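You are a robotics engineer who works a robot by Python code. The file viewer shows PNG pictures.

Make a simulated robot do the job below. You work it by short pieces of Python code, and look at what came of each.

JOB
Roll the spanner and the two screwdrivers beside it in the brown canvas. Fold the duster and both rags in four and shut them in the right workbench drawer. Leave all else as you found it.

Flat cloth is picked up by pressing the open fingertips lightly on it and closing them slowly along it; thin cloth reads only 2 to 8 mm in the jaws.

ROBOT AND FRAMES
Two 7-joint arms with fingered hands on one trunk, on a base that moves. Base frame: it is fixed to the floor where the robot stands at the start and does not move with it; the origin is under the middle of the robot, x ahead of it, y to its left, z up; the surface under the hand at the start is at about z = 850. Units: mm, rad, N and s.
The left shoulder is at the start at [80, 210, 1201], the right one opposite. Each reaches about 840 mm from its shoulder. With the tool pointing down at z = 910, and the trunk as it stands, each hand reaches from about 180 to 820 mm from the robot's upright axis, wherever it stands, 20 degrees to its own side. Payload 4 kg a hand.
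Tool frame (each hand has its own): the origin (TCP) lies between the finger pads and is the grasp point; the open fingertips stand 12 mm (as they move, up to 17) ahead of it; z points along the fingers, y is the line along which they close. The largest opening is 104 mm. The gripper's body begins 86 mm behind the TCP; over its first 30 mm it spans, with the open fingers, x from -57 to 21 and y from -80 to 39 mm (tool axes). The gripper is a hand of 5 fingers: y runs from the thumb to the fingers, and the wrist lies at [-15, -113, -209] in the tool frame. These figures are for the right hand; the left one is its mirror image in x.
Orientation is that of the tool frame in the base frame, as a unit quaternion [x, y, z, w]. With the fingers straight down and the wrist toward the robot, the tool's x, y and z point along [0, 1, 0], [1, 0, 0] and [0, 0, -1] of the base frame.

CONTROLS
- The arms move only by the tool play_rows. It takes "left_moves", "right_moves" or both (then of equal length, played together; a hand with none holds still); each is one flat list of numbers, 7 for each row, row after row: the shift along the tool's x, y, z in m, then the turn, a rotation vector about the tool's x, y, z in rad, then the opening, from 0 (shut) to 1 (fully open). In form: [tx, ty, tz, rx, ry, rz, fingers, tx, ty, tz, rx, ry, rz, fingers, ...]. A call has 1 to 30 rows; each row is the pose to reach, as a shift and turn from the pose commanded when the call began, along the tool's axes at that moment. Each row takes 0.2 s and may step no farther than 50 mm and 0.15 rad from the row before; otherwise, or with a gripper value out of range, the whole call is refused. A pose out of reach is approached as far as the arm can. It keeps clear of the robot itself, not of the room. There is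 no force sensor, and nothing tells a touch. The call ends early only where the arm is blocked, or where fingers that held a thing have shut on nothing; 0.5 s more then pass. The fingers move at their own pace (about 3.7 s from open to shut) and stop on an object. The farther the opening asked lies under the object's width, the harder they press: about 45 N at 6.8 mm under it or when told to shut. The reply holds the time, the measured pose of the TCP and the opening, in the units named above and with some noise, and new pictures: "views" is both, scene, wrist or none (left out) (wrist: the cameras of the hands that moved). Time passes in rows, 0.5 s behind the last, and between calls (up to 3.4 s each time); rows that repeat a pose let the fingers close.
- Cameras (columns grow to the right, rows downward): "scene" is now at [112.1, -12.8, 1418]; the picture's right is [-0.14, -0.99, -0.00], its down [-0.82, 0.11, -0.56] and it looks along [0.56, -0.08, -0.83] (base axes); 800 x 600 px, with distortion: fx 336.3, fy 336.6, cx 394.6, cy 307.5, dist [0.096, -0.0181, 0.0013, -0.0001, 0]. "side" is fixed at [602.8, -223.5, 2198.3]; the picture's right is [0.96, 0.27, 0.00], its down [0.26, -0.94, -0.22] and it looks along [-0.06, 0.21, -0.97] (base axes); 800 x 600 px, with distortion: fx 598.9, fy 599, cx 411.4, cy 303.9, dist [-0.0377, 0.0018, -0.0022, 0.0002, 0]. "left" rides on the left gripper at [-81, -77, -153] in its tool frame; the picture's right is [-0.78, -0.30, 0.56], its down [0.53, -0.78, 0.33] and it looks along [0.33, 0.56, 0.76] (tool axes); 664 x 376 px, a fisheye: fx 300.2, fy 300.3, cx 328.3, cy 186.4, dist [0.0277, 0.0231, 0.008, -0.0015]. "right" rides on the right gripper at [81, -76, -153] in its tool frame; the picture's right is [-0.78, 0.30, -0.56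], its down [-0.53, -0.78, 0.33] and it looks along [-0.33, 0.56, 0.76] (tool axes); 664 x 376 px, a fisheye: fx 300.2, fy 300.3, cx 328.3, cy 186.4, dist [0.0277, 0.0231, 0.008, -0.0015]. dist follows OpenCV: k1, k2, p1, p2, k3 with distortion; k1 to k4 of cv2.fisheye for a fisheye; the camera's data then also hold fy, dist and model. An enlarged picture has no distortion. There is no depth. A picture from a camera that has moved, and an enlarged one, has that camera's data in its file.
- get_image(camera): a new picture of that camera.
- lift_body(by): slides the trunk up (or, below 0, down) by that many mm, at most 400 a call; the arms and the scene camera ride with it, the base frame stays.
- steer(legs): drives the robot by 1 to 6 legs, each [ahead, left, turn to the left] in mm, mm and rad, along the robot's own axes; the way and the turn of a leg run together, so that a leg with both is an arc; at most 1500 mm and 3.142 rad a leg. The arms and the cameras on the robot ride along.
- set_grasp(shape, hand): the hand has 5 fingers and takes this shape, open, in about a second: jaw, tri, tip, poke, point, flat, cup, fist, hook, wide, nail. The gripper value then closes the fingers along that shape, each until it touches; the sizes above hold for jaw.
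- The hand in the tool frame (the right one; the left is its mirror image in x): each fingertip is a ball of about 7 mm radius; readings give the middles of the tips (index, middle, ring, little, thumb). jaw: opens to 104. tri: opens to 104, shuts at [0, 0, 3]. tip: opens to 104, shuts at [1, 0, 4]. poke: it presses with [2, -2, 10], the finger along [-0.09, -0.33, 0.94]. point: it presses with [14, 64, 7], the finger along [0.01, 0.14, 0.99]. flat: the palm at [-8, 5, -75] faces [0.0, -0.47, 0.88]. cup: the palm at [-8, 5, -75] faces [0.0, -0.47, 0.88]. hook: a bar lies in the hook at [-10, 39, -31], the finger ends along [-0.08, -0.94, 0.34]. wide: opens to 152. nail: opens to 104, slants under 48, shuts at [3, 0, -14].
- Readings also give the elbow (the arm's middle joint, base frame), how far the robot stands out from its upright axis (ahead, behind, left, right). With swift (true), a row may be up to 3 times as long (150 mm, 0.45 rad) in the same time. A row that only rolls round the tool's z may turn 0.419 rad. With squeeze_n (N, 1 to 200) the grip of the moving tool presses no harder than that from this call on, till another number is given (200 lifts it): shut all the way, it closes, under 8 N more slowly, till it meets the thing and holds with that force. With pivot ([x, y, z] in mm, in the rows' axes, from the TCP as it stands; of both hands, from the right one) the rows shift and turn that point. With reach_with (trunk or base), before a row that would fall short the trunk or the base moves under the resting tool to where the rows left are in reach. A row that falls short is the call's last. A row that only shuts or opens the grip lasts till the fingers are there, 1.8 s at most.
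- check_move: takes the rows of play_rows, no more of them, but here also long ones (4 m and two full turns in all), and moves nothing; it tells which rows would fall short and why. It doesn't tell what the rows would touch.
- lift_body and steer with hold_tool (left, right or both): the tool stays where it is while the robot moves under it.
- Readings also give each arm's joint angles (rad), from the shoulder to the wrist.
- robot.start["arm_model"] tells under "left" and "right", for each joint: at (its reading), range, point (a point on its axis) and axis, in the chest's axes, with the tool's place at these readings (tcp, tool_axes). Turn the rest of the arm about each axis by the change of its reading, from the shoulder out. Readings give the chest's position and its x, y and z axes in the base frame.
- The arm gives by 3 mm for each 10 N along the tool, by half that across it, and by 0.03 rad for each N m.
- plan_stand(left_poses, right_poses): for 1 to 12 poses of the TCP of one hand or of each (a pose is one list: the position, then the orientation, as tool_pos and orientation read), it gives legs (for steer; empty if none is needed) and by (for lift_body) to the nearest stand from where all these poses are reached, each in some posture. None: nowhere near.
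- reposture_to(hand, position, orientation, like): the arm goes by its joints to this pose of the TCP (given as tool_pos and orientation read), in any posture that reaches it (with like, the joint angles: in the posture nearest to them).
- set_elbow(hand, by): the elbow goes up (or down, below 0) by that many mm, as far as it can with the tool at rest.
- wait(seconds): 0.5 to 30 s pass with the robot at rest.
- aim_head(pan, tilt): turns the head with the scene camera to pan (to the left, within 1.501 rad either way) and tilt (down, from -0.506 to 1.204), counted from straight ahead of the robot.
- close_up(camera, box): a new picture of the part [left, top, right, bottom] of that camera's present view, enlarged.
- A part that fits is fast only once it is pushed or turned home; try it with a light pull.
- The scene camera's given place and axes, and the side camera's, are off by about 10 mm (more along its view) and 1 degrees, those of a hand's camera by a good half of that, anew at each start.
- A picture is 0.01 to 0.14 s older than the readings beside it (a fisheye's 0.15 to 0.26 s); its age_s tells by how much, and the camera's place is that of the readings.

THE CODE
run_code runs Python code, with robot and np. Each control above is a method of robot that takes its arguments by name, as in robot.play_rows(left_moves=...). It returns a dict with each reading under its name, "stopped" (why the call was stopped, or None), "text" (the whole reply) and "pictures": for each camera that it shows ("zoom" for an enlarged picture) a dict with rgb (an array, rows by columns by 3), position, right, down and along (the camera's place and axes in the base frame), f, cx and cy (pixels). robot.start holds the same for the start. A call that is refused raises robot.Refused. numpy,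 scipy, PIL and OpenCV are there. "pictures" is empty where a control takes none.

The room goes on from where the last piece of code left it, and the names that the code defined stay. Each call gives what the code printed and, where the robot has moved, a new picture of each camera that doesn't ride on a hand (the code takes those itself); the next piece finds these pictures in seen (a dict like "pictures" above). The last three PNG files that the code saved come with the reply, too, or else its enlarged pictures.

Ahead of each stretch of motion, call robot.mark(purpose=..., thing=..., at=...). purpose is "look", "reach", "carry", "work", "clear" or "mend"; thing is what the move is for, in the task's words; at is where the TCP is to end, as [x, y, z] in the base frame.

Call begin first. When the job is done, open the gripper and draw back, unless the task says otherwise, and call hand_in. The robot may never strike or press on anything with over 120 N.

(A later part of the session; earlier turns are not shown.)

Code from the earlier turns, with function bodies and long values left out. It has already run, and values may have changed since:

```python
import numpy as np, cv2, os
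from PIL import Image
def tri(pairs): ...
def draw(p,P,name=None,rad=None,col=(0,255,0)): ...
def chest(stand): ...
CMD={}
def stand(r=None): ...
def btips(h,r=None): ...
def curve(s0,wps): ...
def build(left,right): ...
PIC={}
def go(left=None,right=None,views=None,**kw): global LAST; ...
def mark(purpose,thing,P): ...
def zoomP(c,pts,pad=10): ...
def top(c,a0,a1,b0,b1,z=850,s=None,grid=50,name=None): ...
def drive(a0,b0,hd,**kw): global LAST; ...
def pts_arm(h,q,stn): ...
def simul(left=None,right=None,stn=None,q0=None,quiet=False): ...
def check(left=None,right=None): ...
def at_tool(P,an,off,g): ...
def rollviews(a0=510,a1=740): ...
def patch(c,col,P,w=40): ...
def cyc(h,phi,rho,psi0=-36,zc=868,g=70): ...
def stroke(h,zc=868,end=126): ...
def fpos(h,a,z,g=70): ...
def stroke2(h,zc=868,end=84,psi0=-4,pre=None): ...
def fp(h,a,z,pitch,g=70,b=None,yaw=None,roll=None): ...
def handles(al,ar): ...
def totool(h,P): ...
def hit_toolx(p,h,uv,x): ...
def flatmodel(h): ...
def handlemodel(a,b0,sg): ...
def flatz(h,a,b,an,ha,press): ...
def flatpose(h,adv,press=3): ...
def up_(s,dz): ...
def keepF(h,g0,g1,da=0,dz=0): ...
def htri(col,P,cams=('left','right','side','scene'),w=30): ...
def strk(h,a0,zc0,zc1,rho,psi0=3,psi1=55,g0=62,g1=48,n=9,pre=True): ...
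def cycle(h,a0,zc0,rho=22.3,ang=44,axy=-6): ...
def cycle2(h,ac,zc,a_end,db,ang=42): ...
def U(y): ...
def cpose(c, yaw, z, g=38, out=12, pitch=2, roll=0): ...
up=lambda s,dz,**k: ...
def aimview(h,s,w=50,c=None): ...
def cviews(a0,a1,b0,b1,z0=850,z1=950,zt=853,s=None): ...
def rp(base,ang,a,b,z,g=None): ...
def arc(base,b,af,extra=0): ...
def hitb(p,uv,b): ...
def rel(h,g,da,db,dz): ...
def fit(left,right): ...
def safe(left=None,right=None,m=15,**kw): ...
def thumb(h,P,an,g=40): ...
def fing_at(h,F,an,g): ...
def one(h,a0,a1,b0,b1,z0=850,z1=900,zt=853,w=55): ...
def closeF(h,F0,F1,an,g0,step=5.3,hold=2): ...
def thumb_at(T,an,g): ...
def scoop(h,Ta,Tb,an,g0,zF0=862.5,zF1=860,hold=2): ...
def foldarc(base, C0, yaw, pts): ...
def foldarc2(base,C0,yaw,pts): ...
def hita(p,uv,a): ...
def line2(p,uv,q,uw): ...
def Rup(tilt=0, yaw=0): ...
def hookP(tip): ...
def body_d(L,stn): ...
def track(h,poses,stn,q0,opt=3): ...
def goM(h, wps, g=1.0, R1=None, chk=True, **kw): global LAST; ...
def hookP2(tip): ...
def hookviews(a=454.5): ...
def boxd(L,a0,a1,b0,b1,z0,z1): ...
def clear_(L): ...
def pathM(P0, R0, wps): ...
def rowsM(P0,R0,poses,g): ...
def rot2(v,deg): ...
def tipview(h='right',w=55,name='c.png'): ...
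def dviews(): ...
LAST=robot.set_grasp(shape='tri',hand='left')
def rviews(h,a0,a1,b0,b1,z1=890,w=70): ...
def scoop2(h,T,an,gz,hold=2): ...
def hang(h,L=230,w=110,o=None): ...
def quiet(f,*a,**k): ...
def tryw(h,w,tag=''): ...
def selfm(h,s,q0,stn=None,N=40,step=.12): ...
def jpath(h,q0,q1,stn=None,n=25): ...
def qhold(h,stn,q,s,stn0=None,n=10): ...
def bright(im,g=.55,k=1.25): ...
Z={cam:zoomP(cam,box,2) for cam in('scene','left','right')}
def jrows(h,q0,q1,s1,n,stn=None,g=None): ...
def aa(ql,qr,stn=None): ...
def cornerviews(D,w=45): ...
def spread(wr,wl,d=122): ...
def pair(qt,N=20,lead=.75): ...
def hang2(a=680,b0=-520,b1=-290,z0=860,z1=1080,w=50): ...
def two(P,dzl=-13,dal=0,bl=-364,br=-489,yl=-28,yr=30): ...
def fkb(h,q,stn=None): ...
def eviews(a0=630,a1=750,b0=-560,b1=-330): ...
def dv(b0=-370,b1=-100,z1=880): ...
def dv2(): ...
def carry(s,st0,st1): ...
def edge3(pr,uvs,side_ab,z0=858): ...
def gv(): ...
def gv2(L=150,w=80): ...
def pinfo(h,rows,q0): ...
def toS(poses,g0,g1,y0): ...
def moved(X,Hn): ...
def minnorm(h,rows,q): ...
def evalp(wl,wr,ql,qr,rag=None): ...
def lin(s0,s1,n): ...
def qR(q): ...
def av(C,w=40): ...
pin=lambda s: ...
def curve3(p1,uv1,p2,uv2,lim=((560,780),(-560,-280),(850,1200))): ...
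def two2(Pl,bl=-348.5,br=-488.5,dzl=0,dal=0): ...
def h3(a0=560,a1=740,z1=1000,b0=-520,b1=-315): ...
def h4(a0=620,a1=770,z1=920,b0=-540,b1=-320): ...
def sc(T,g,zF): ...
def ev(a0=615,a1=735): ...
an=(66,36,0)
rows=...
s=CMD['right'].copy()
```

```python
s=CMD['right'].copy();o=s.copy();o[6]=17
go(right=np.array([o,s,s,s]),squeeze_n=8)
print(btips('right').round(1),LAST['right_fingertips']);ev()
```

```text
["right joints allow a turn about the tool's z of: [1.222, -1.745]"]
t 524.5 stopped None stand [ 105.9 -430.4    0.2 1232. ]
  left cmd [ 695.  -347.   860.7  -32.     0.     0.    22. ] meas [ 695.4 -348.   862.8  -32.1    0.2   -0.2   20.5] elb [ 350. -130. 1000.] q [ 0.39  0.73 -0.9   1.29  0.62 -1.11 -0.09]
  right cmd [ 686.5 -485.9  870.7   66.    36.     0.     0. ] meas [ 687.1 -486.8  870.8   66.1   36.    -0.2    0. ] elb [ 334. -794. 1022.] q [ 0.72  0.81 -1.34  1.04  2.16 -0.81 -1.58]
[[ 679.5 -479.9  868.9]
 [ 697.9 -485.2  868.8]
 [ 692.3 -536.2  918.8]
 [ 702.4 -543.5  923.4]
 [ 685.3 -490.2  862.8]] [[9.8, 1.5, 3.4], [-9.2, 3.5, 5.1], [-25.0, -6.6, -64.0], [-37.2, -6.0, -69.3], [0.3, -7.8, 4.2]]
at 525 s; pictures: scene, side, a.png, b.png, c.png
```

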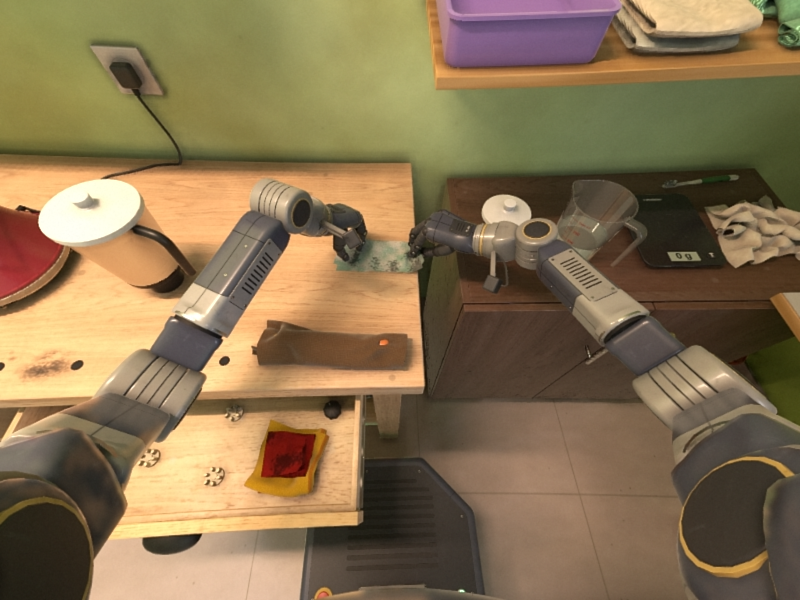

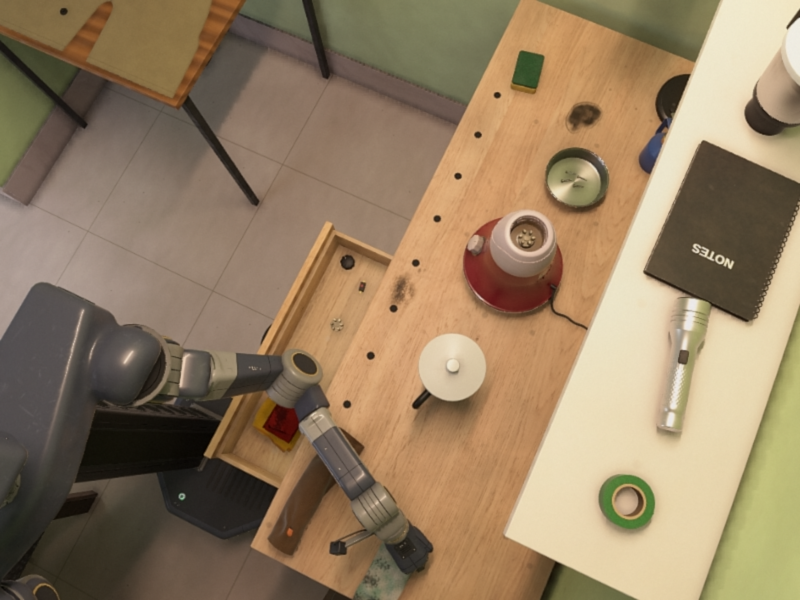

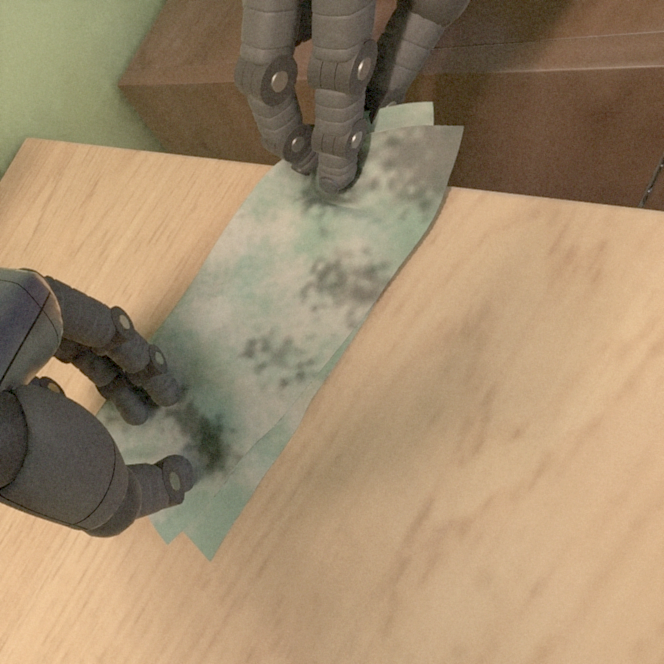

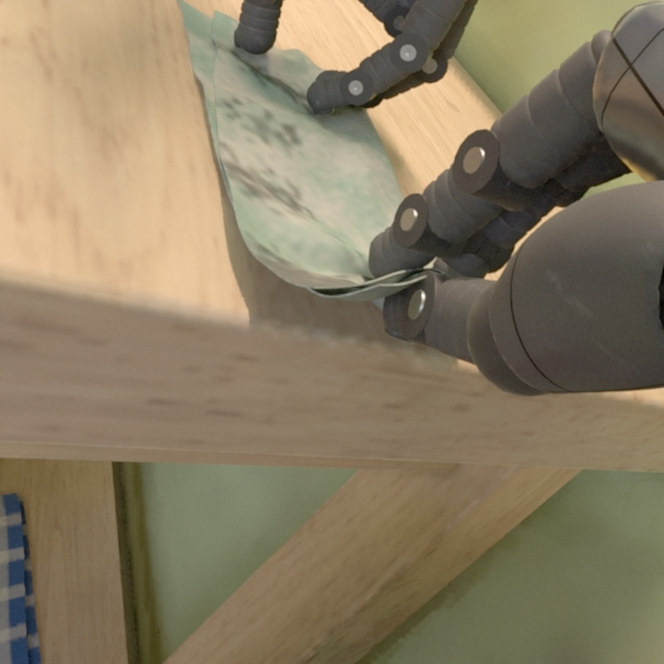

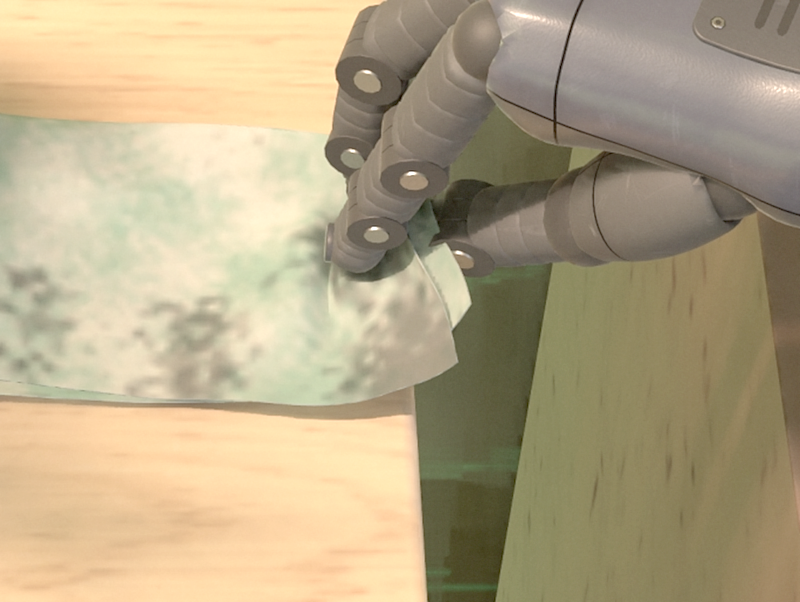

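```python
st=stand();c,Rc=chest(st)
wl=[(2,[693,-344,890,-32,2,0,22]),(4,[640,-270,975,-30,20,0,22]),(6,[500,-120,1070,-25,40,0,22])]
wr=[(2,[686.5,-486,873,66,36,0,0]),(4,[684,-462,945,68,32,0,0]),(6,[660,-420,1075,70,26,0,0])]
w2=[(5,[480,-380,1105,72,20,0,0]),(4,[330,-330,1050,72,18,0,0]),(5,[316,-318,900,72,18,0,0]),(4,[316,-275,878,72,18,0,0]),(8,[316,-135,768,72,18,0,0]),(8,[313,-225,740,72,15,0,0]),(6,[308,-280,750,72,-11,0,20])]
l,r=fit(wl,wr);simul(l,r);check(l,r)
l,r=fit(wl,wr+w2);simul(l,r);check(l,r)
C,n=build(l,r);Q=minnorm('right',C['right'],np.array(LAST['right_joint angles']))
for s,q in list(zip(C['right'],Q))[::3]:
    Lh=pts_arm('right',q,st);print(s.round(),q.round(2),Lh[5,:3].round(),int(body_d(Lh,st)),{k:int(v) for k,v in clear_(Lh).items() if v<50})
```

```text
left err 0.0 margin 0.37 {'jar': 64, 'bench': 63, 'roll': 77, 'dfront': 89, 'dside': 90} q [ 1.5   0.22 -0.51  2.15  1.39 -1.56 -0.78] elb [ 177. -170.  935.]
right err 0.0 margin 0.7 {'cup': 52, 'jug': 119, 'cab': 92, 'bench': 62, 'roll': 116} q [ 0.64  1.41 -1.46  1.44  2.03 -0.7  -0.72] elb [ 410. -831. 1184.]
arm-arm 78
13 rows in reach
left err 0.0 margin 0.37 {'jar': 64, 'bench': 63, 'roll': 77, 'dfront': 89, 'dside': 90} q [ 1.5   0.22 -0.51  2.15  1.39 -1.56 -0.78] elb [ 177. -170.  935.]
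right err 0.0 margin 0.12 {'cup': 52, 'jug': 119, 'cab': 92, 'bench': 23, 'roll': 56, 'dfront': 47, 'dside': 35} q [-0.32  1.15 -2.14  1.55  0.61 -0.8   1.17] elb [ 454. -568. 1120.]
arm-arm -5
53 rows in reach
[ 687. -486.  871.   66.   36.    0.    0.] [ 0.71  0.81 -1.33  1.03  2.16 -0.82 -1.58] [ 335. -792. 1023.] 191 {}
[ 686. -477.  900.   67.   34.    0.    0.] [ 0.72  0.88 -1.37  1.11  2.13 -0.78 -1.45] [ 344. -803. 1039.] 199 {}
[ 683. -455.  967.   68.   31.    0.    0.] [ 0.7   1.07 -1.44  1.27  2.07 -0.72 -1.15] [ 373. -822. 1087.] 218 {}
[ 672. -435. 1042.   69.   28.    0.    0.] [ 0.67  1.29 -1.45  1.38  2.04 -0.7  -0.86] [ 399. -832. 1149.] 236 {}
[ 642. -412. 1084.   70.   25.    0.    0.] [ 0.65  1.46 -1.48  1.51  2.01 -0.68 -0.63] [ 410. -835. 1200.] 244 {}
[ 518. -389. 1103.   72.   21.    0.    0.] [ 0.74  1.76 -1.59  1.95  1.82 -0.47 -0.1 ] [ 389. -851. 1289.] 222 {}
[ 406. -358. 1093.   72.   19.    0.    0.] [ 0.61  1.96 -1.63  2.28  1.07 -0.45  0.92] [ 401. -813. 1347.] 111 {}
[ 330. -330. 1050.   72.   18.    0.    0.] [ 0.28  1.67 -1.72  2.41  0.6  -0.91  1.29] [ 466. -738. 1265.] 36 {}
[ 318. -323.  952.   72.   18.    0.    0.] [ 0.24  1.31 -2.11  2.29  0.06 -0.93  1.36] [ 465. -724. 1165.] 59 {}
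[ 316. -311.  893.   72.   18.    0.    0.] [ 0.23  1.14 -2.23  2.14 -0.15 -0.88  1.39] [ 451. -717. 1119.] 97 {}
[ 316. -275.  878.   72.   18.    0.    0.] [ 0.1   1.08 -2.15  2.01 -0.11 -0.88  1.38] [ 452. -681. 1102.] 107 {}
[ 316. -215.  838.   72.   18.    0.    0.] [-0.11  0.98 -2.04  1.74 -0.11 -0.82  1.39] [ 439. -627. 1074.] 135 {}
[ 316. -152.  789.   72.   18.    0.    0.] [-0.37  0.89 -1.9   1.4  -0.15 -0.7   1.43] [ 413. -571. 1049.] 163 {'bench': 26}
[ 316. -138.  763.   72.   18.    0.    0.] [-0.44  0.85 -1.86  1.26 -0.2  -0.64  1.47] [ 399. -558. 1038.] 154 {'bench': 26}
[ 315. -170.  748.   72.   17.    0.    0.] [-0.32  0.8  -1.94  1.33 -0.27 -0.64  1.48] [ 399. -586. 1029.] 158 {'bench': 26}
[ 314. -213.  741.   72.   16.    0.    0.] [-0.15  0.79 -2.07  1.44 -0.31 -0.66  1.47] [ 404. -622. 1028.] 156 {'bench': 27, 'dfront': 47}
[ 311. -248.  742.   72.    8.    0.    7.] [-0.14  0.9  -2.14  1.54 -0.06 -0.72  1.39] [ 427. -620. 1056.] 156 {'bench': 27, 'dside': 48}
[ 308. -276.  749.   72.   -9.    0.   17.] [-0.3   1.13 -2.14  1.56  0.53 -0.79  1.2 ] [ 453. -573. 1114.] 169 {'bench': 24, 'dside': 38}
at 525 s; pictures: scene, side
```

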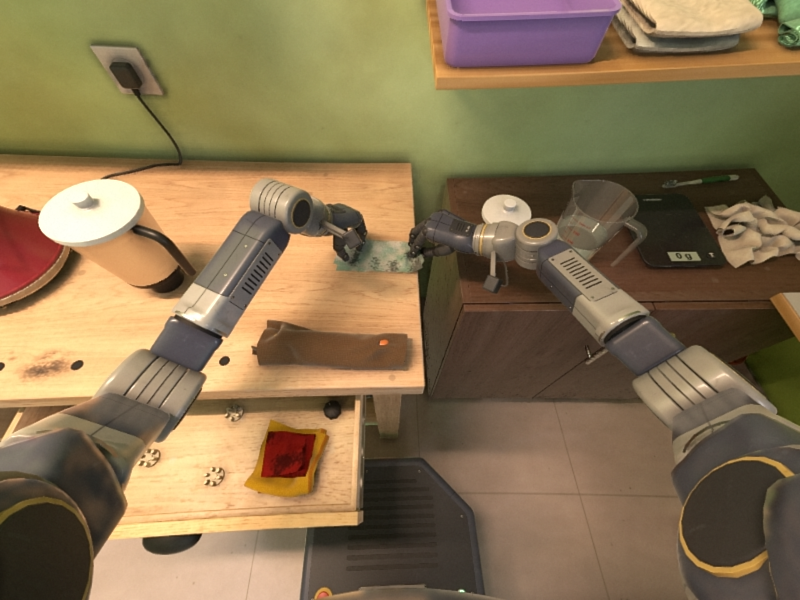

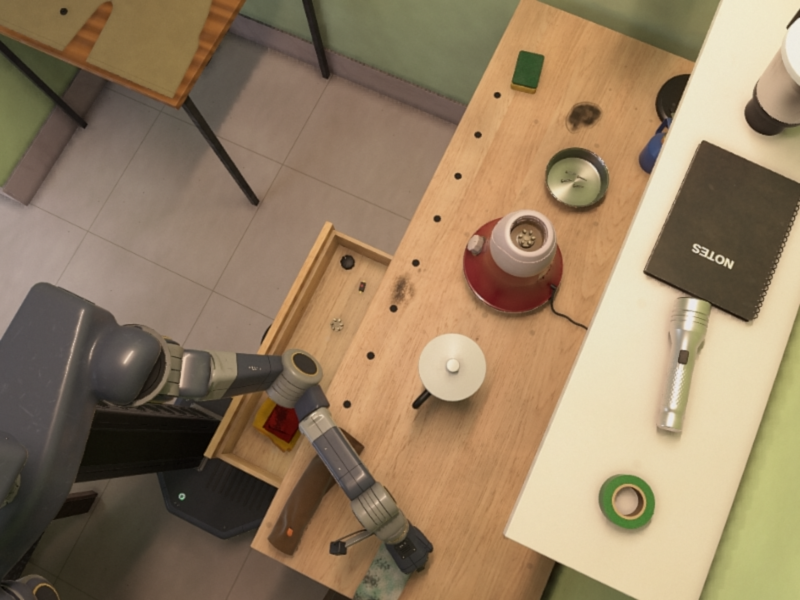

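```python
wl=[(2,[693,-344,890,-32,2,0,22]),(4,[635,-270,975,-30,20,0,22]),(6,[480,-140,1075,-28,42,0,22])]
wr=[(2,[686.5,-486,873,66,36,0,0]),(4,[684,-464,945,67,36,0,0]),(6,[650,-440,1070,68,38,0,0])]
mark('carry','green rag',wr[-1][1])
safe(wl,wr,m=15)
hang('right',L=200,w=70)
```

```text
left err 0.0 margin 0.33 {'jar': 80, 'bench': 63, 'roll': 77, 'dfront': 87, 'dside': 90} q [ 1.54  0.16 -0.49  2.2   1.46 -1.63 -0.8 ] elb [ 175. -189.  933.]
right err 0.0 margin 0.7 {'cup': 52, 'jug': 119, 'cab': 92, 'bench': 62, 'roll': 116} q [ 0.8   1.18 -1.41  1.54  2.08 -0.64 -0.93] elb [ 364. -850. 1117.]
arm-arm 78
13 rows in reach
["left joints allow a turn about the tool's z of: [3.316, -0.698]", "right joints allow a turn about the tool's z of: [0.349, -2.443]"]
t 527.6 stopped None stand [ 105.5 -429.9    0.2 1231.6]
  left cmd [ 480. -140. 1075.  -28.   42.    0.   22.] meas [ 479.3 -140.  1075.2  -28.1   42.     0.2   22.7] elb [ 174. -190.  933.] q [ 1.5   0.16 -0.45  2.2   1.47 -1.64 -0.8 ]
  right cmd [ 650. -440. 1070.   68.   38.    0.    0.] meas [ 650.  -440.9 1070.1   68.2   37.9   -0.2    0. ] elb [ 364. -852. 1119.] q [ 0.81  1.19 -1.42  1.55  2.08 -0.63 -0.93]
at 528 s; pictures: scene, side, a.png, b.png, c.png
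```

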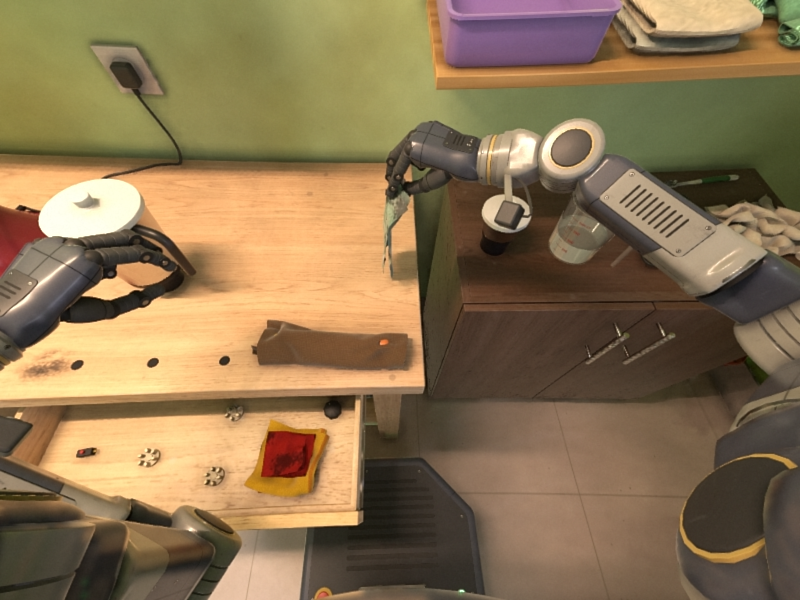

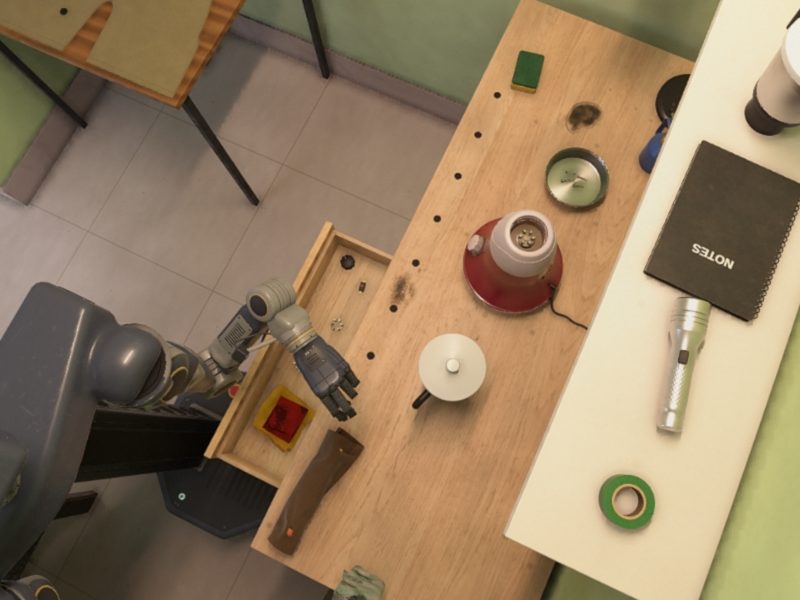

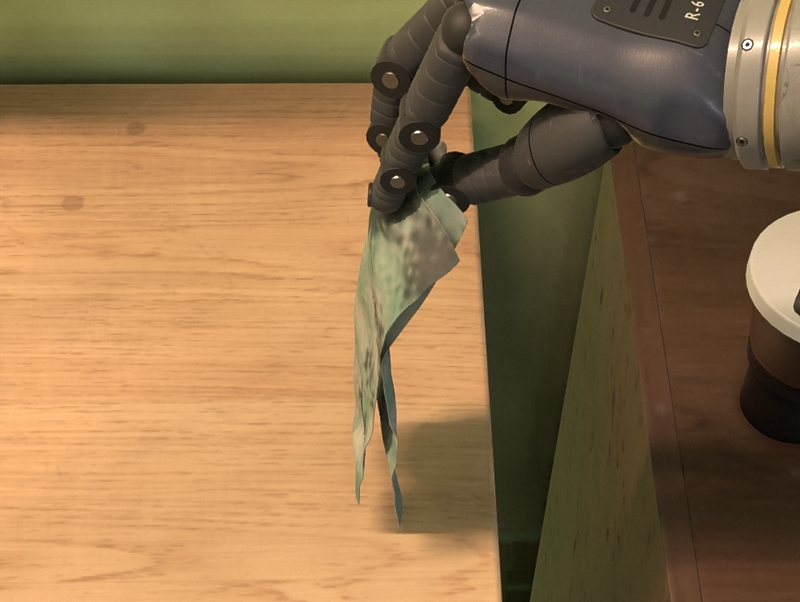

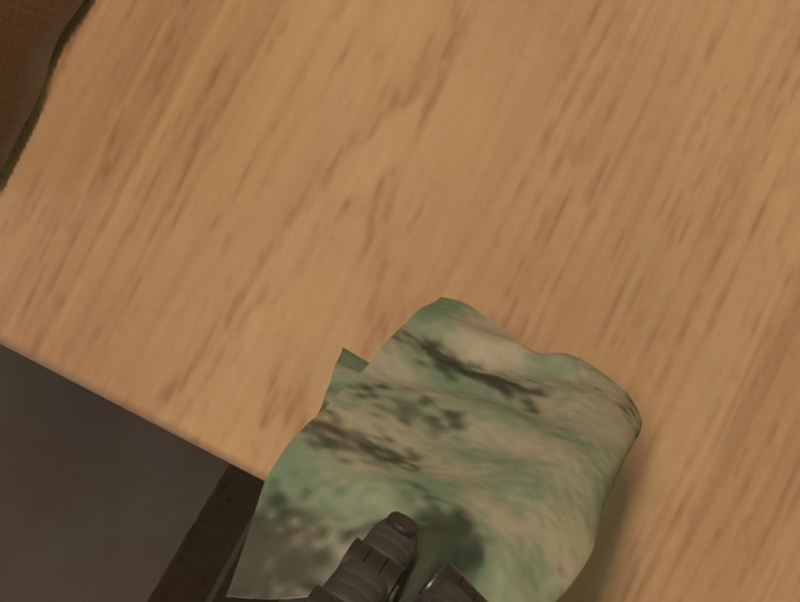

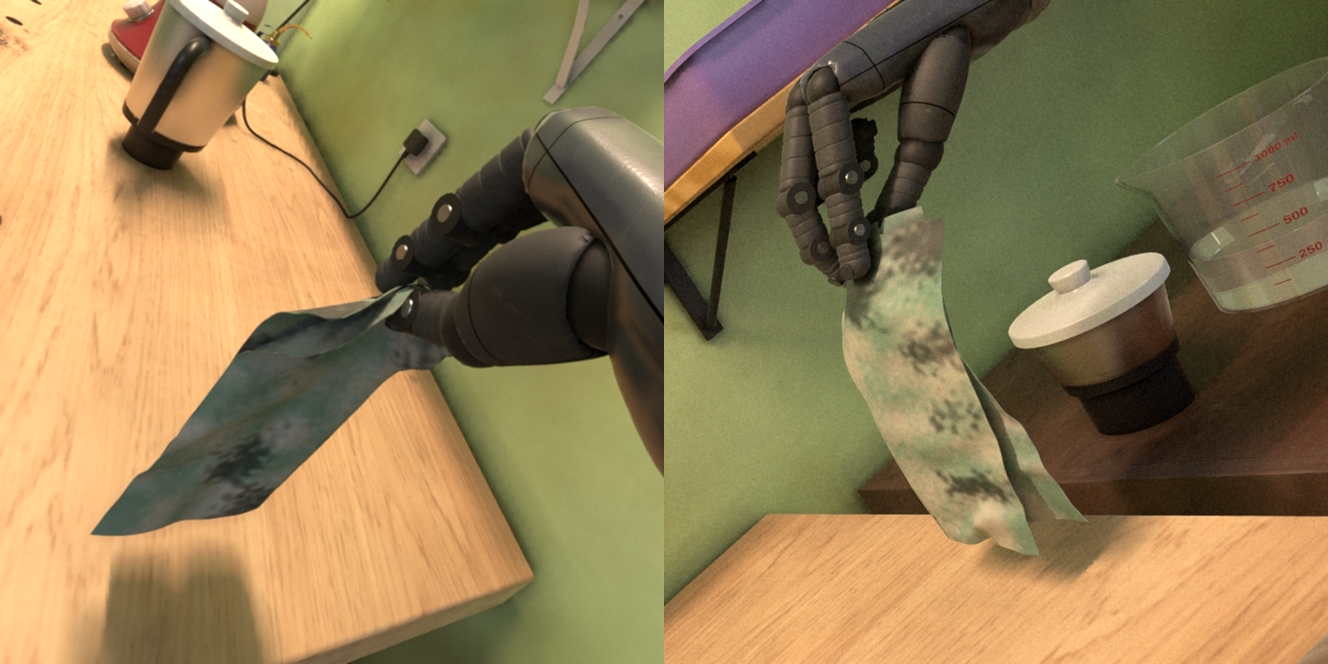

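```python
S,D,R,L=PIC['scenez'],PIC['sidez'],PIC['rightz'],PIC['leftz']
print('B',tri([(S,(401,526)),(R,(91,534)),(L,(1088-664,522))]))
print('A',tri([(S,(358,505)),(L,(1039-664,555))]))
print('spine bottom',tri([(R,(255,508)),(D,(640,420))]))
st0=stand();S3=(70,-310,0,st0[3]);c,Rc=chest(S3)
s0=carry(CMD['right'],st0,S3);print(s0.round())
w2=[(4,[490,-330,1100,70,38,0,0]),(4,[345,-325,1055,72,32,0,0]),(5,[318,-318,915,72,20,0,0])]
w3=[(4,[316,-275,878,72,18,0,0]),(8,[316,-135,768,72,18,0,0]),(8,[313,-225,740,72,15,0,0]),(6,[308,-280,750,72,-11,0,20])]
rows=curve(s0,w2+w3);Q=minnorm('right',rows,np.array(LAST['right_joint angles']));Ll=pts_arm('left',np.array(LAST['left_joint angles']),S3)
print({k:int(v) for k,v in clear_(Ll).items() if v<150})
for s,q in list(zip(rows,Q))[::2]:
    Lh=pts_arm('right',q,S3);print(s.round(),q.round(2),Lh[5,:3].round(),int(body_d(Lh,S3)),{k:int(v) for k,v in clear_(Lh).items() if v<50},int((np.linalg.norm(Lh[:,None,:3]-Ll[None,:,:3],axis=2)-Lh[:,None,3]-Ll[None,:,3]).min()))
```

```text
B (array([ 603.3, -437.5,  888.9]), [2.8, 2.0, 1.7])
A (array([ 624.1, -418.9,  878.5]), [1.5, 1.5])
spine bottom (array([ 696. , -422.6,  873.6]), [0.5, 0.5])
[ 614. -322. 1070.   68.   38.    0.    0.]
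{'jar': 101, 'dfront': 96}
[ 593. -324. 1077.   68.   38.    0.    0.] [ 0.85  1.2  -1.44  1.63  2.06 -0.61 -0.88] [ 316. -742. 1123.] 232 {} 278
[ 525. -329. 1096.   69.   38.    0.    0.] [ 1.02  1.26 -1.51  1.89  2.02 -0.55 -0.74] [ 280. -772. 1139.] 238 {} 260
[ 450. -329. 1096.   71.   37.    0.    0.] [ 1.19  1.31 -1.61  2.16  1.94 -0.47 -0.63] [ 238. -795. 1155.] 179 {} 251
[ 367. -327. 1071.   72.   34.    0.    0.] [ 1.31  1.44 -1.84  2.42  1.7  -0.28 -0.44] [ 206. -811. 1198.] 99 {} 248
[ 336. -324. 1033.   72.   30.    0.    0.] [ 1.32  1.37 -2.02  2.47  1.17 -0.3  -0.09] [ 205. -809. 1181.] 72 {} 228
[ 324. -322.  967.   72.   24.    0.    0.] [ 1.36  1.14 -2.24  2.4   0.86 -0.44 -0.07] [ 191. -793. 1118.] 84 {} 221
[ 318. -318.  915.   72.   20.    0.    0.] [ 1.38  1.01 -2.37  2.31  0.71 -0.48 -0.08] [ 184. -778. 1085.] 112 {} 217
[ 317. -302.  895.   72.   19.    0.    0.] [ 1.37  0.89 -2.4   2.25  0.61 -0.56 -0.07] [ 184. -758. 1054.] 126 {} 206
[ 316. -275.  878.   72.   18.    0.    0.] [ 1.34  0.74 -2.41  2.18  0.51 -0.62 -0.05] [ 184. -729. 1021.] 127 {} 187
[ 316. -239.  851.   72.   18.    0.    0.] [ 1.3   0.58 -2.43  2.05  0.4  -0.63 -0.05] [ 183. -692.  989.] 141 {} 163
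[ 316. -192.  818.   72.   18.    0.    0.] [ 1.24  0.39 -2.42  1.87  0.32 -0.62 -0.07] [ 177. -643.  960.] 154 {'bench': 37} 138
[ 316. -152.  787.   72.   18.    0.    0.] [ 1.19  0.23 -2.37  1.7   0.28 -0.58 -0.14] [ 165. -600.  943.] 136 {'bench': 26} 103
[ 316. -135.  768.   72.   18.    0.    0.] [ 1.17  0.16 -2.34  1.59  0.28 -0.53 -0.2 ] [ 158. -580.  938.] 128 {'bench': 26} 91
[ 316. -145.  757.   72.   18.    0.    0.] [ 1.17  0.2  -2.36  1.58  0.29 -0.49 -0.18] [ 163. -591.  941.] 133 {'bench': 26} 103
[ 315. -170.  748.   72.   17.    0.    0.] [ 1.19  0.29 -2.41  1.61  0.3  -0.45 -0.12] [ 173. -617.  949.] 143 {'bench': 26} 126
[ 314. -200.  742.   72.   16.    0.    0.] [ 1.22  0.39 -2.47  1.65  0.32 -0.41 -0.08] [ 180. -644.  961.] 155 {'bench': 27, 'dfront': 47} 153
[ 313. -225.  740.   72.   15.    0.    0.] [ 1.25  0.47 -2.5   1.69  0.33 -0.4  -0.06] [ 184. -665.  972.] 163 {'bench': 27, 'dfront': 47, 'dside': 45} 174
[ 311. -248.  742.   72.    8.    0.    7.] [ 1.24  0.49 -2.47  1.76  0.34 -0.59 -0.05] [ 187. -669.  975.] 165 {'bench': 27, 'dside': 48} 178
[ 309. -269.  747.   72.   -4.    0.   13.] [ 1.17  0.42 -2.34  1.8   0.34 -0.93 -0.08] [ 188. -649.  964.] 158 {'bench': 24, 'dside': 41} 169
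[ 308. -280.  750.   72.  -11.    0.   20.] [ 1.12  0.35 -2.24  1.81  0.32 -1.13 -0.11] [ 185. -629.  955.] 150 {'bench': 23, 'dside': 35} 162
at 528 s; pictures: none, as the robot has not moved
```

```python
mark('carry','green rag',[315,-316,915])
drive(70,-310,0)
w2=[(4,[490,-328,1110,70,38,0,0]),(4,[345,-322,1068,72,32,0,0]),(6,[315,-316,915,72,20,0,0])]
safe(right=w2,m=15)
def dv3():
    c=btips('right')[[0,1,4]].mean(0)
    z=zoomP('right',[[a,b,k] for a in(260,370) for b in(-340,-190) for k in(695,min(c[2],800))],5);Z['right']=z
    z2=dict(z);z2['rgb']=bright(z['rgb'],.6,1.15);draw(z2,[[a,b,712] for a in (280,300,320,340) for b in (-240,-260,-280,-300)],'c.png')
    s=zoomP('scene',[[a,b,k] for a in(250,370) for b in(-340,-150) for k in(698,min(c[2],800))],2);Image.fromarray(bright(s['rgb'],.7,1.1)).save('b.png');Z['scene']=s
    Z['side']=top('side',220,400,-360,-110,z=710,grid=20,name='a.png')
dv3()
```

```text
t 530.3 stopped None stand [  67.8 -309.3    0.5 1231.6]
  left cmd [ 442.7  -21.  1074.9  -28.2   41.9    0.1   22. ] meas [ 442.7  -21.  1074.9  -28.2   41.9    0.1   22.7] elb [138. -71. 933.] q [ 1.5   0.16 -0.45  2.2   1.47 -1.64 -0.8 ]
  right cmd [ 612.5 -322.  1069.8   68.    38.    -0.2    0. ] meas [ 612.5 -322.  1069.8   68.    38.    -0.2    0. ] elb [ 325. -733. 1118.] q [ 0.81  1.19 -1.42  1.55  2.08 -0.63 -0.93]
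118.0]
trunk travel left (down, up): [-607.0, 233.0]
robot x, y, heading: [15.4, -315.9, -0.146]
stands out: [590.0, 270.0, 470.0, 500.0]
chest position: [19.2, -316.1, 1231.6]
chest axes: [[0.9885, -0.1511, -0.0019], [0.1511, 0.9885, -0.0002], [0.0019, -0.0001, 1.0]]
head pan, tilt: [-0.002, 1.051]
left err 0 margin 0.36 {'jar': 104, 'dfront': 97} q [ 1.5   0.16 -0.45  2.2   1.47 -1.64 -0.8 ] elb [137. -68. 932.]
right err 0.0 margin 0.07 {'bench': 118, 'roll': 97} q [ 1.37  1.02 -2.38  2.31  0.66 -0.47 -0.03] elb [ 189. -778. 1089.]
arm-arm 217
14 rows in reach
["right joints allow a turn about the tool's z of: [0.175, -1.222]"]
t 533.7 stopped None stand [  66.9 -309.7    0.5 1231.1]
  left cmd [ 442.7  -21.  1074.9  -28.2   41.9    0.1   22. ] meas [ 442.8  -21.5 1075.   -28.3   41.9    0.3   22.7] elb [138. -69. 932.] q [ 1.5   0.16 -0.46  2.2   1.46 -1.64 -0.8 ]
  right cmd [ 315. -316.  915.   72.   20.    0.    0.] meas [ 314.4 -316.1  914.6   72.    20.1   -0.     0. ] elb [ 187. -779. 1084.] q [ 1.37  1.01 -2.38  2.31  0.65 -0.48 -0.03]
at 534 s; pictures: scene, side, c.png, b.png, a.png
```

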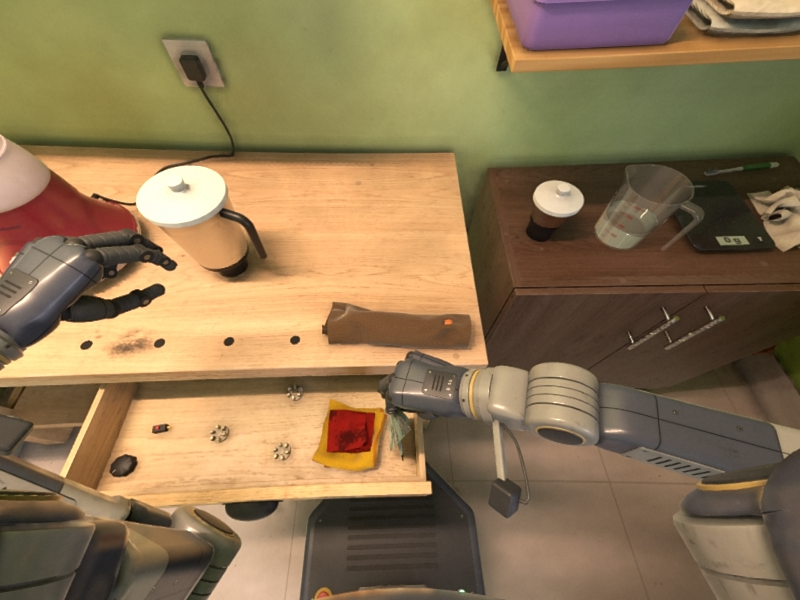

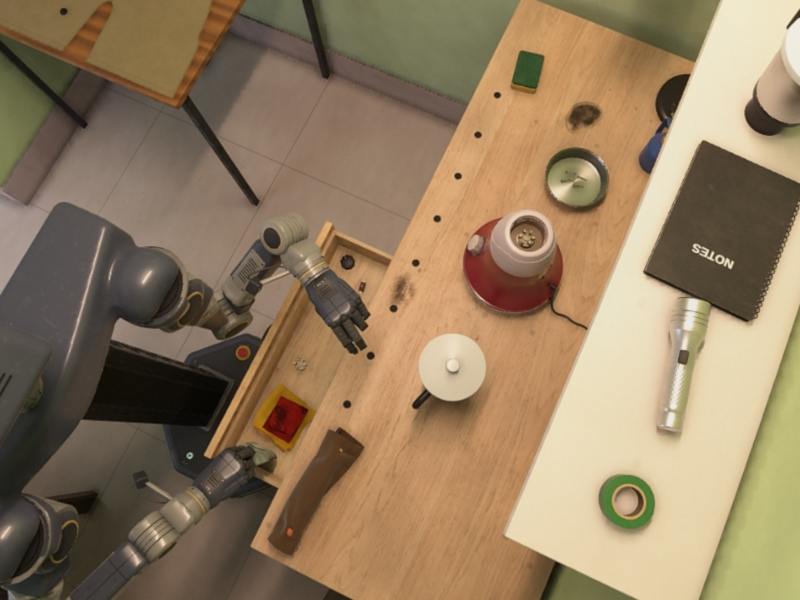

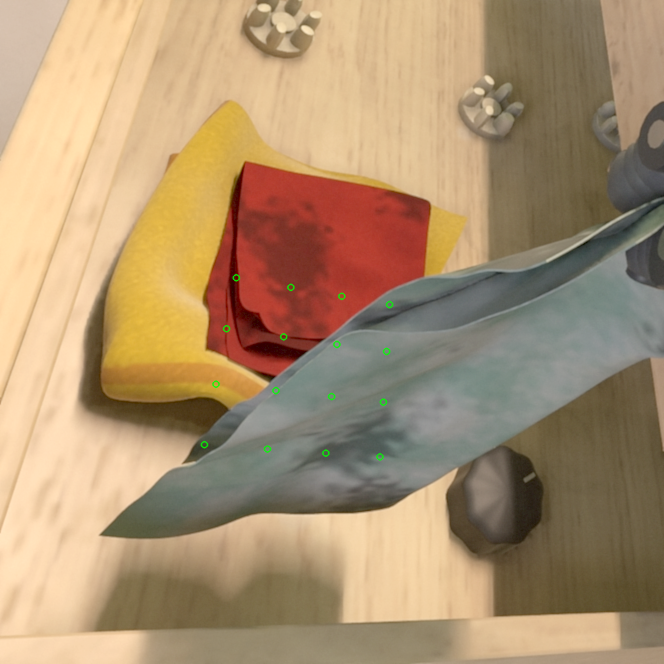

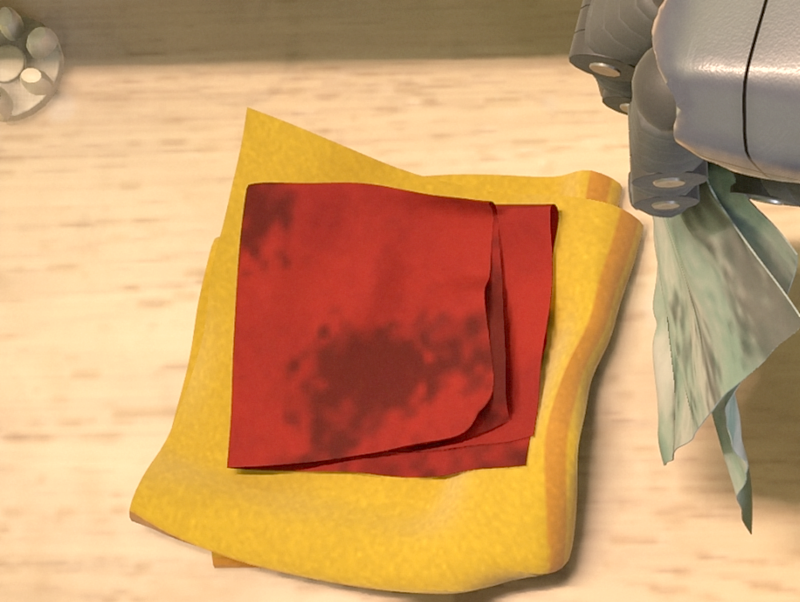

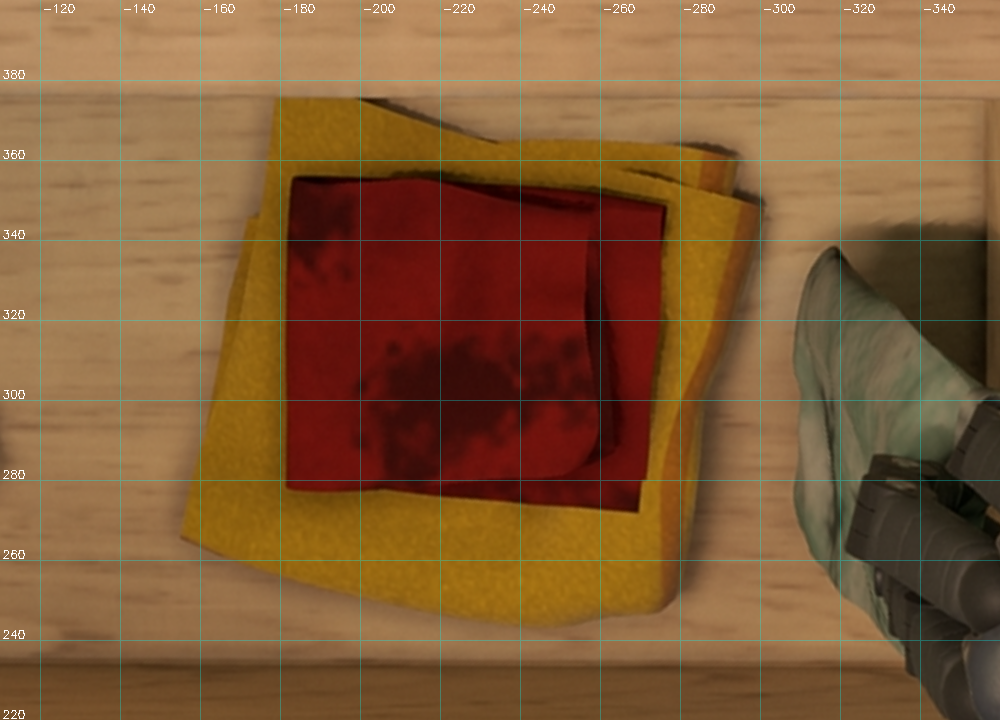

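```python
R,S=Z['right'],Z['scene']
print('B',tri([(R,(100,535)),(S,(752,533))]),'A',tri([(R,(182,466)),(S,(665,464))]))
w=[(3,[319,-296,897,72,19,0,0]),(5,[321,-244,883,72,18,0,0])]
mark('work','green rag',w[-1][1])
safe(right=w,m=12)
dv3()
```

```text
B (array([ 252.3, -332.9,  734. ]), [0.6, 0.6]) A (array([ 272.3, -309.4,  719.6]), [0.7, 0.7])
left err 0 margin 0.36 {'jar': 104, 'dfront': 97} q [ 1.5   0.16 -0.46  2.2   1.46 -1.64 -0.8 ] elb [136. -67. 932.]
right err 0.0 margin 0.19 {'bench': 85, 'roll': 71, 'dfront': 104, 'dside': 106} q [ 1.21  0.63 -2.31  2.14  0.45 -0.72  0.01] elb [ 201. -698.  998.]
arm-arm 174
8 rows in reach
["right joints allow a turn about the tool's z of: [2.443, -4.887]"]
t 535.7 stopped None stand [  67.2 -309.1    0.5 1231.1]
  left cmd [ 442.7  -21.  1074.9  -28.2   41.9    0.1   22. ] meas [ 442.9  -21.  1074.8  -28.2   41.9    0.1   22.7] elb [138. -69. 932.] q [ 1.5   0.16 -0.46  2.2   1.46 -1.64 -0.8 ]
  right cmd [ 321. -244.  883.   72.   18.    0.    0.] meas [ 321.3 -244.2  882.6   72.    17.7   -0.     0. ] elb [ 202. -698.  996.] q [ 1.19  0.63 -2.3   2.14  0.44 -0.73  0.02]
at 536 s; pictures: scene, side, c.png, b.png, a.png
```

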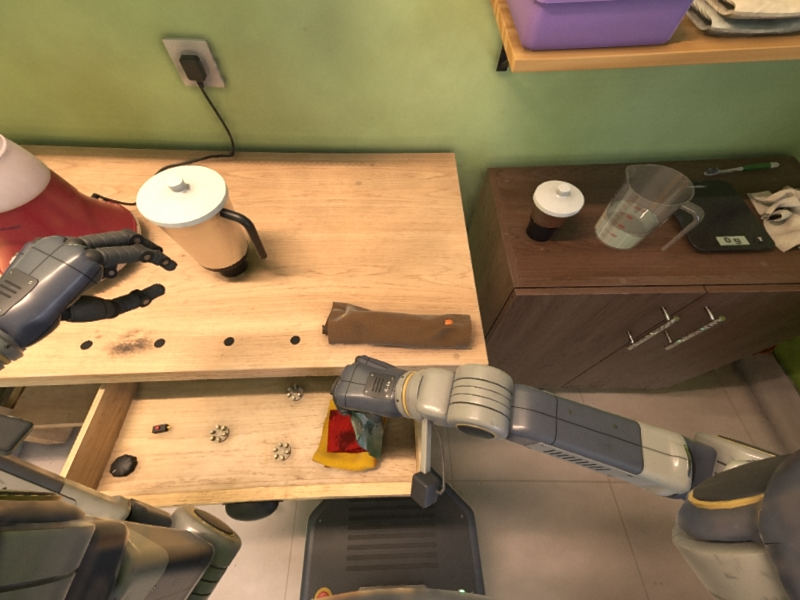

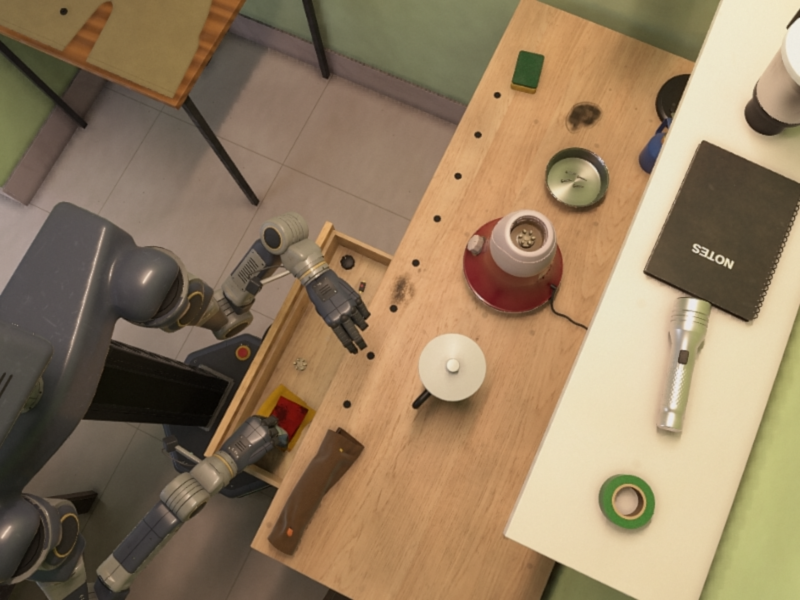

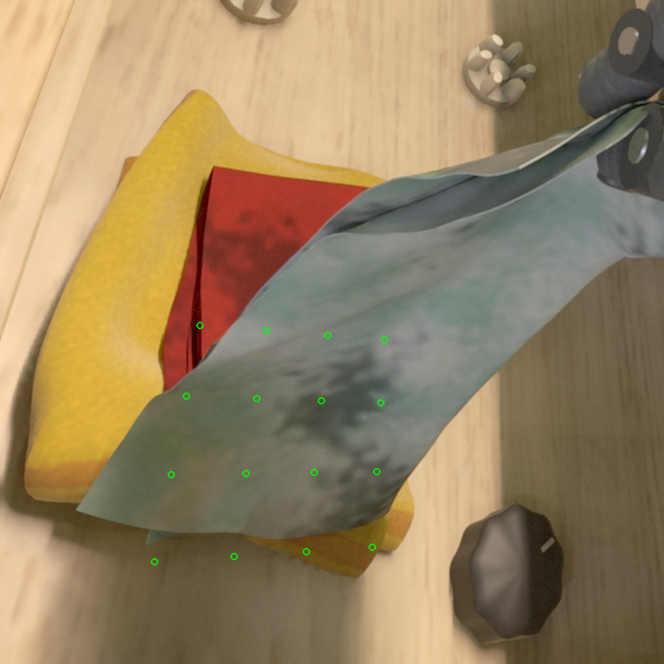

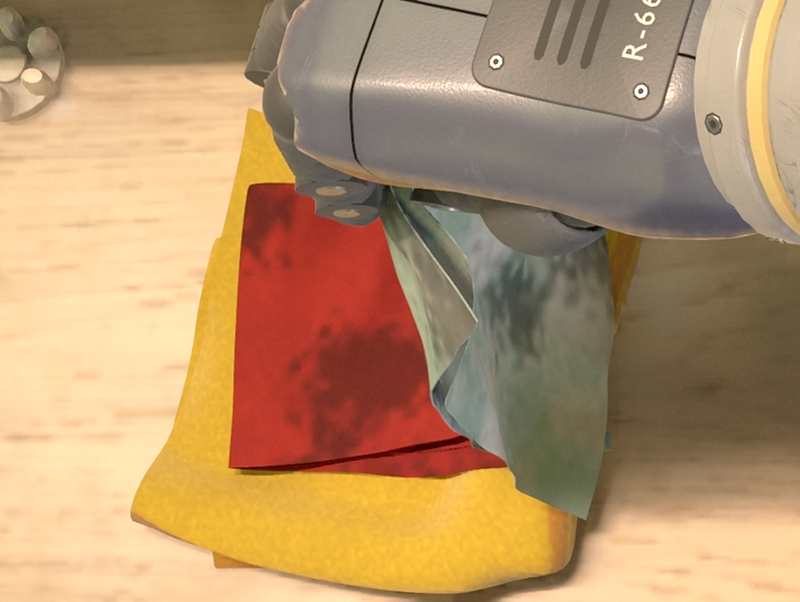

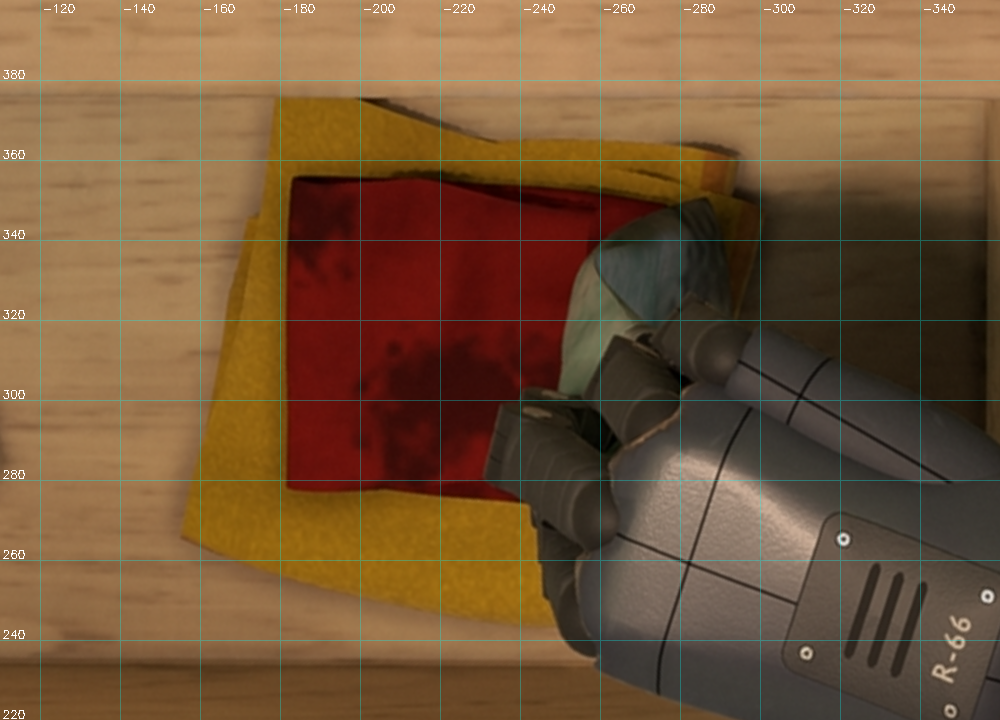

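```python
w=[(3,[320,-217,848,72,18,0,0]),(4,[318,-173,803,72,18,0,0]),(4,[316,-142,769,72,18,0,0])]
mark('work','green rag',w[-1][1])
safe(right=w,m=12)
def dv4():
    z=zoomP('right',[[a,b,k] for a in(250,365) for b in(-300,-140) for k in(700,745)],5);Z['right']=z
    Image.fromarray(bright(z['rgb'],.6,1.15)).save('c.png')
    s=zoomP('scene',[[a,b,k] for a in(245,370) for b in(-305,-130) for k in(700,745)],2);Image.fromarray(bright(s['rgb'],.7,1.1)).save('b.png');Z['scene']=s
    Z['side']=top('side',220,400,-320,-110,z=715,grid=20,name='a.png')
dv4()
```

```text
left err 0 margin 0.36 {'jar': 104, 'dfront': 97} q [ 1.5   0.16 -0.46  2.2   1.46 -1.64 -0.8 ] elb [136. -67. 932.]
right err 0.0 margin 0.22 {'bench': 25, 'roll': 52, 'dfront': 58, 'dside': 111} q [ 1.05  0.22 -2.26  1.62  0.26 -0.52 -0.1 ] elb [ 174. -593.  942.]
arm-arm 101
11 rows in reach
["right joints allow a turn about the tool's z of: [3.84, -4.363]"]
t 538.4 stopped None stand [  67.  -308.8    0.5 1231.8]
  left cmd [ 442.7  -21.  1074.9  -28.2   41.9    0.1   22. ] meas [ 443.   -20.7 1074.6  -28.2   41.9    0.1   22.7] elb [138. -71. 933.] q [ 1.5   0.16 -0.46  2.2   1.46 -1.64 -0.8 ]
  right cmd [ 316. -142.  769.   72.   18.    0.    0.] meas [ 316.6 -141.7  768.3   72.    17.7   -0.     0. ] elb [ 172. -593.  941.] q [ 1.03  0.21 -2.23  1.61  0.26 -0.52 -0.11]
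at 538 s; pictures: scene, side, c.png, b.png, a.png
```

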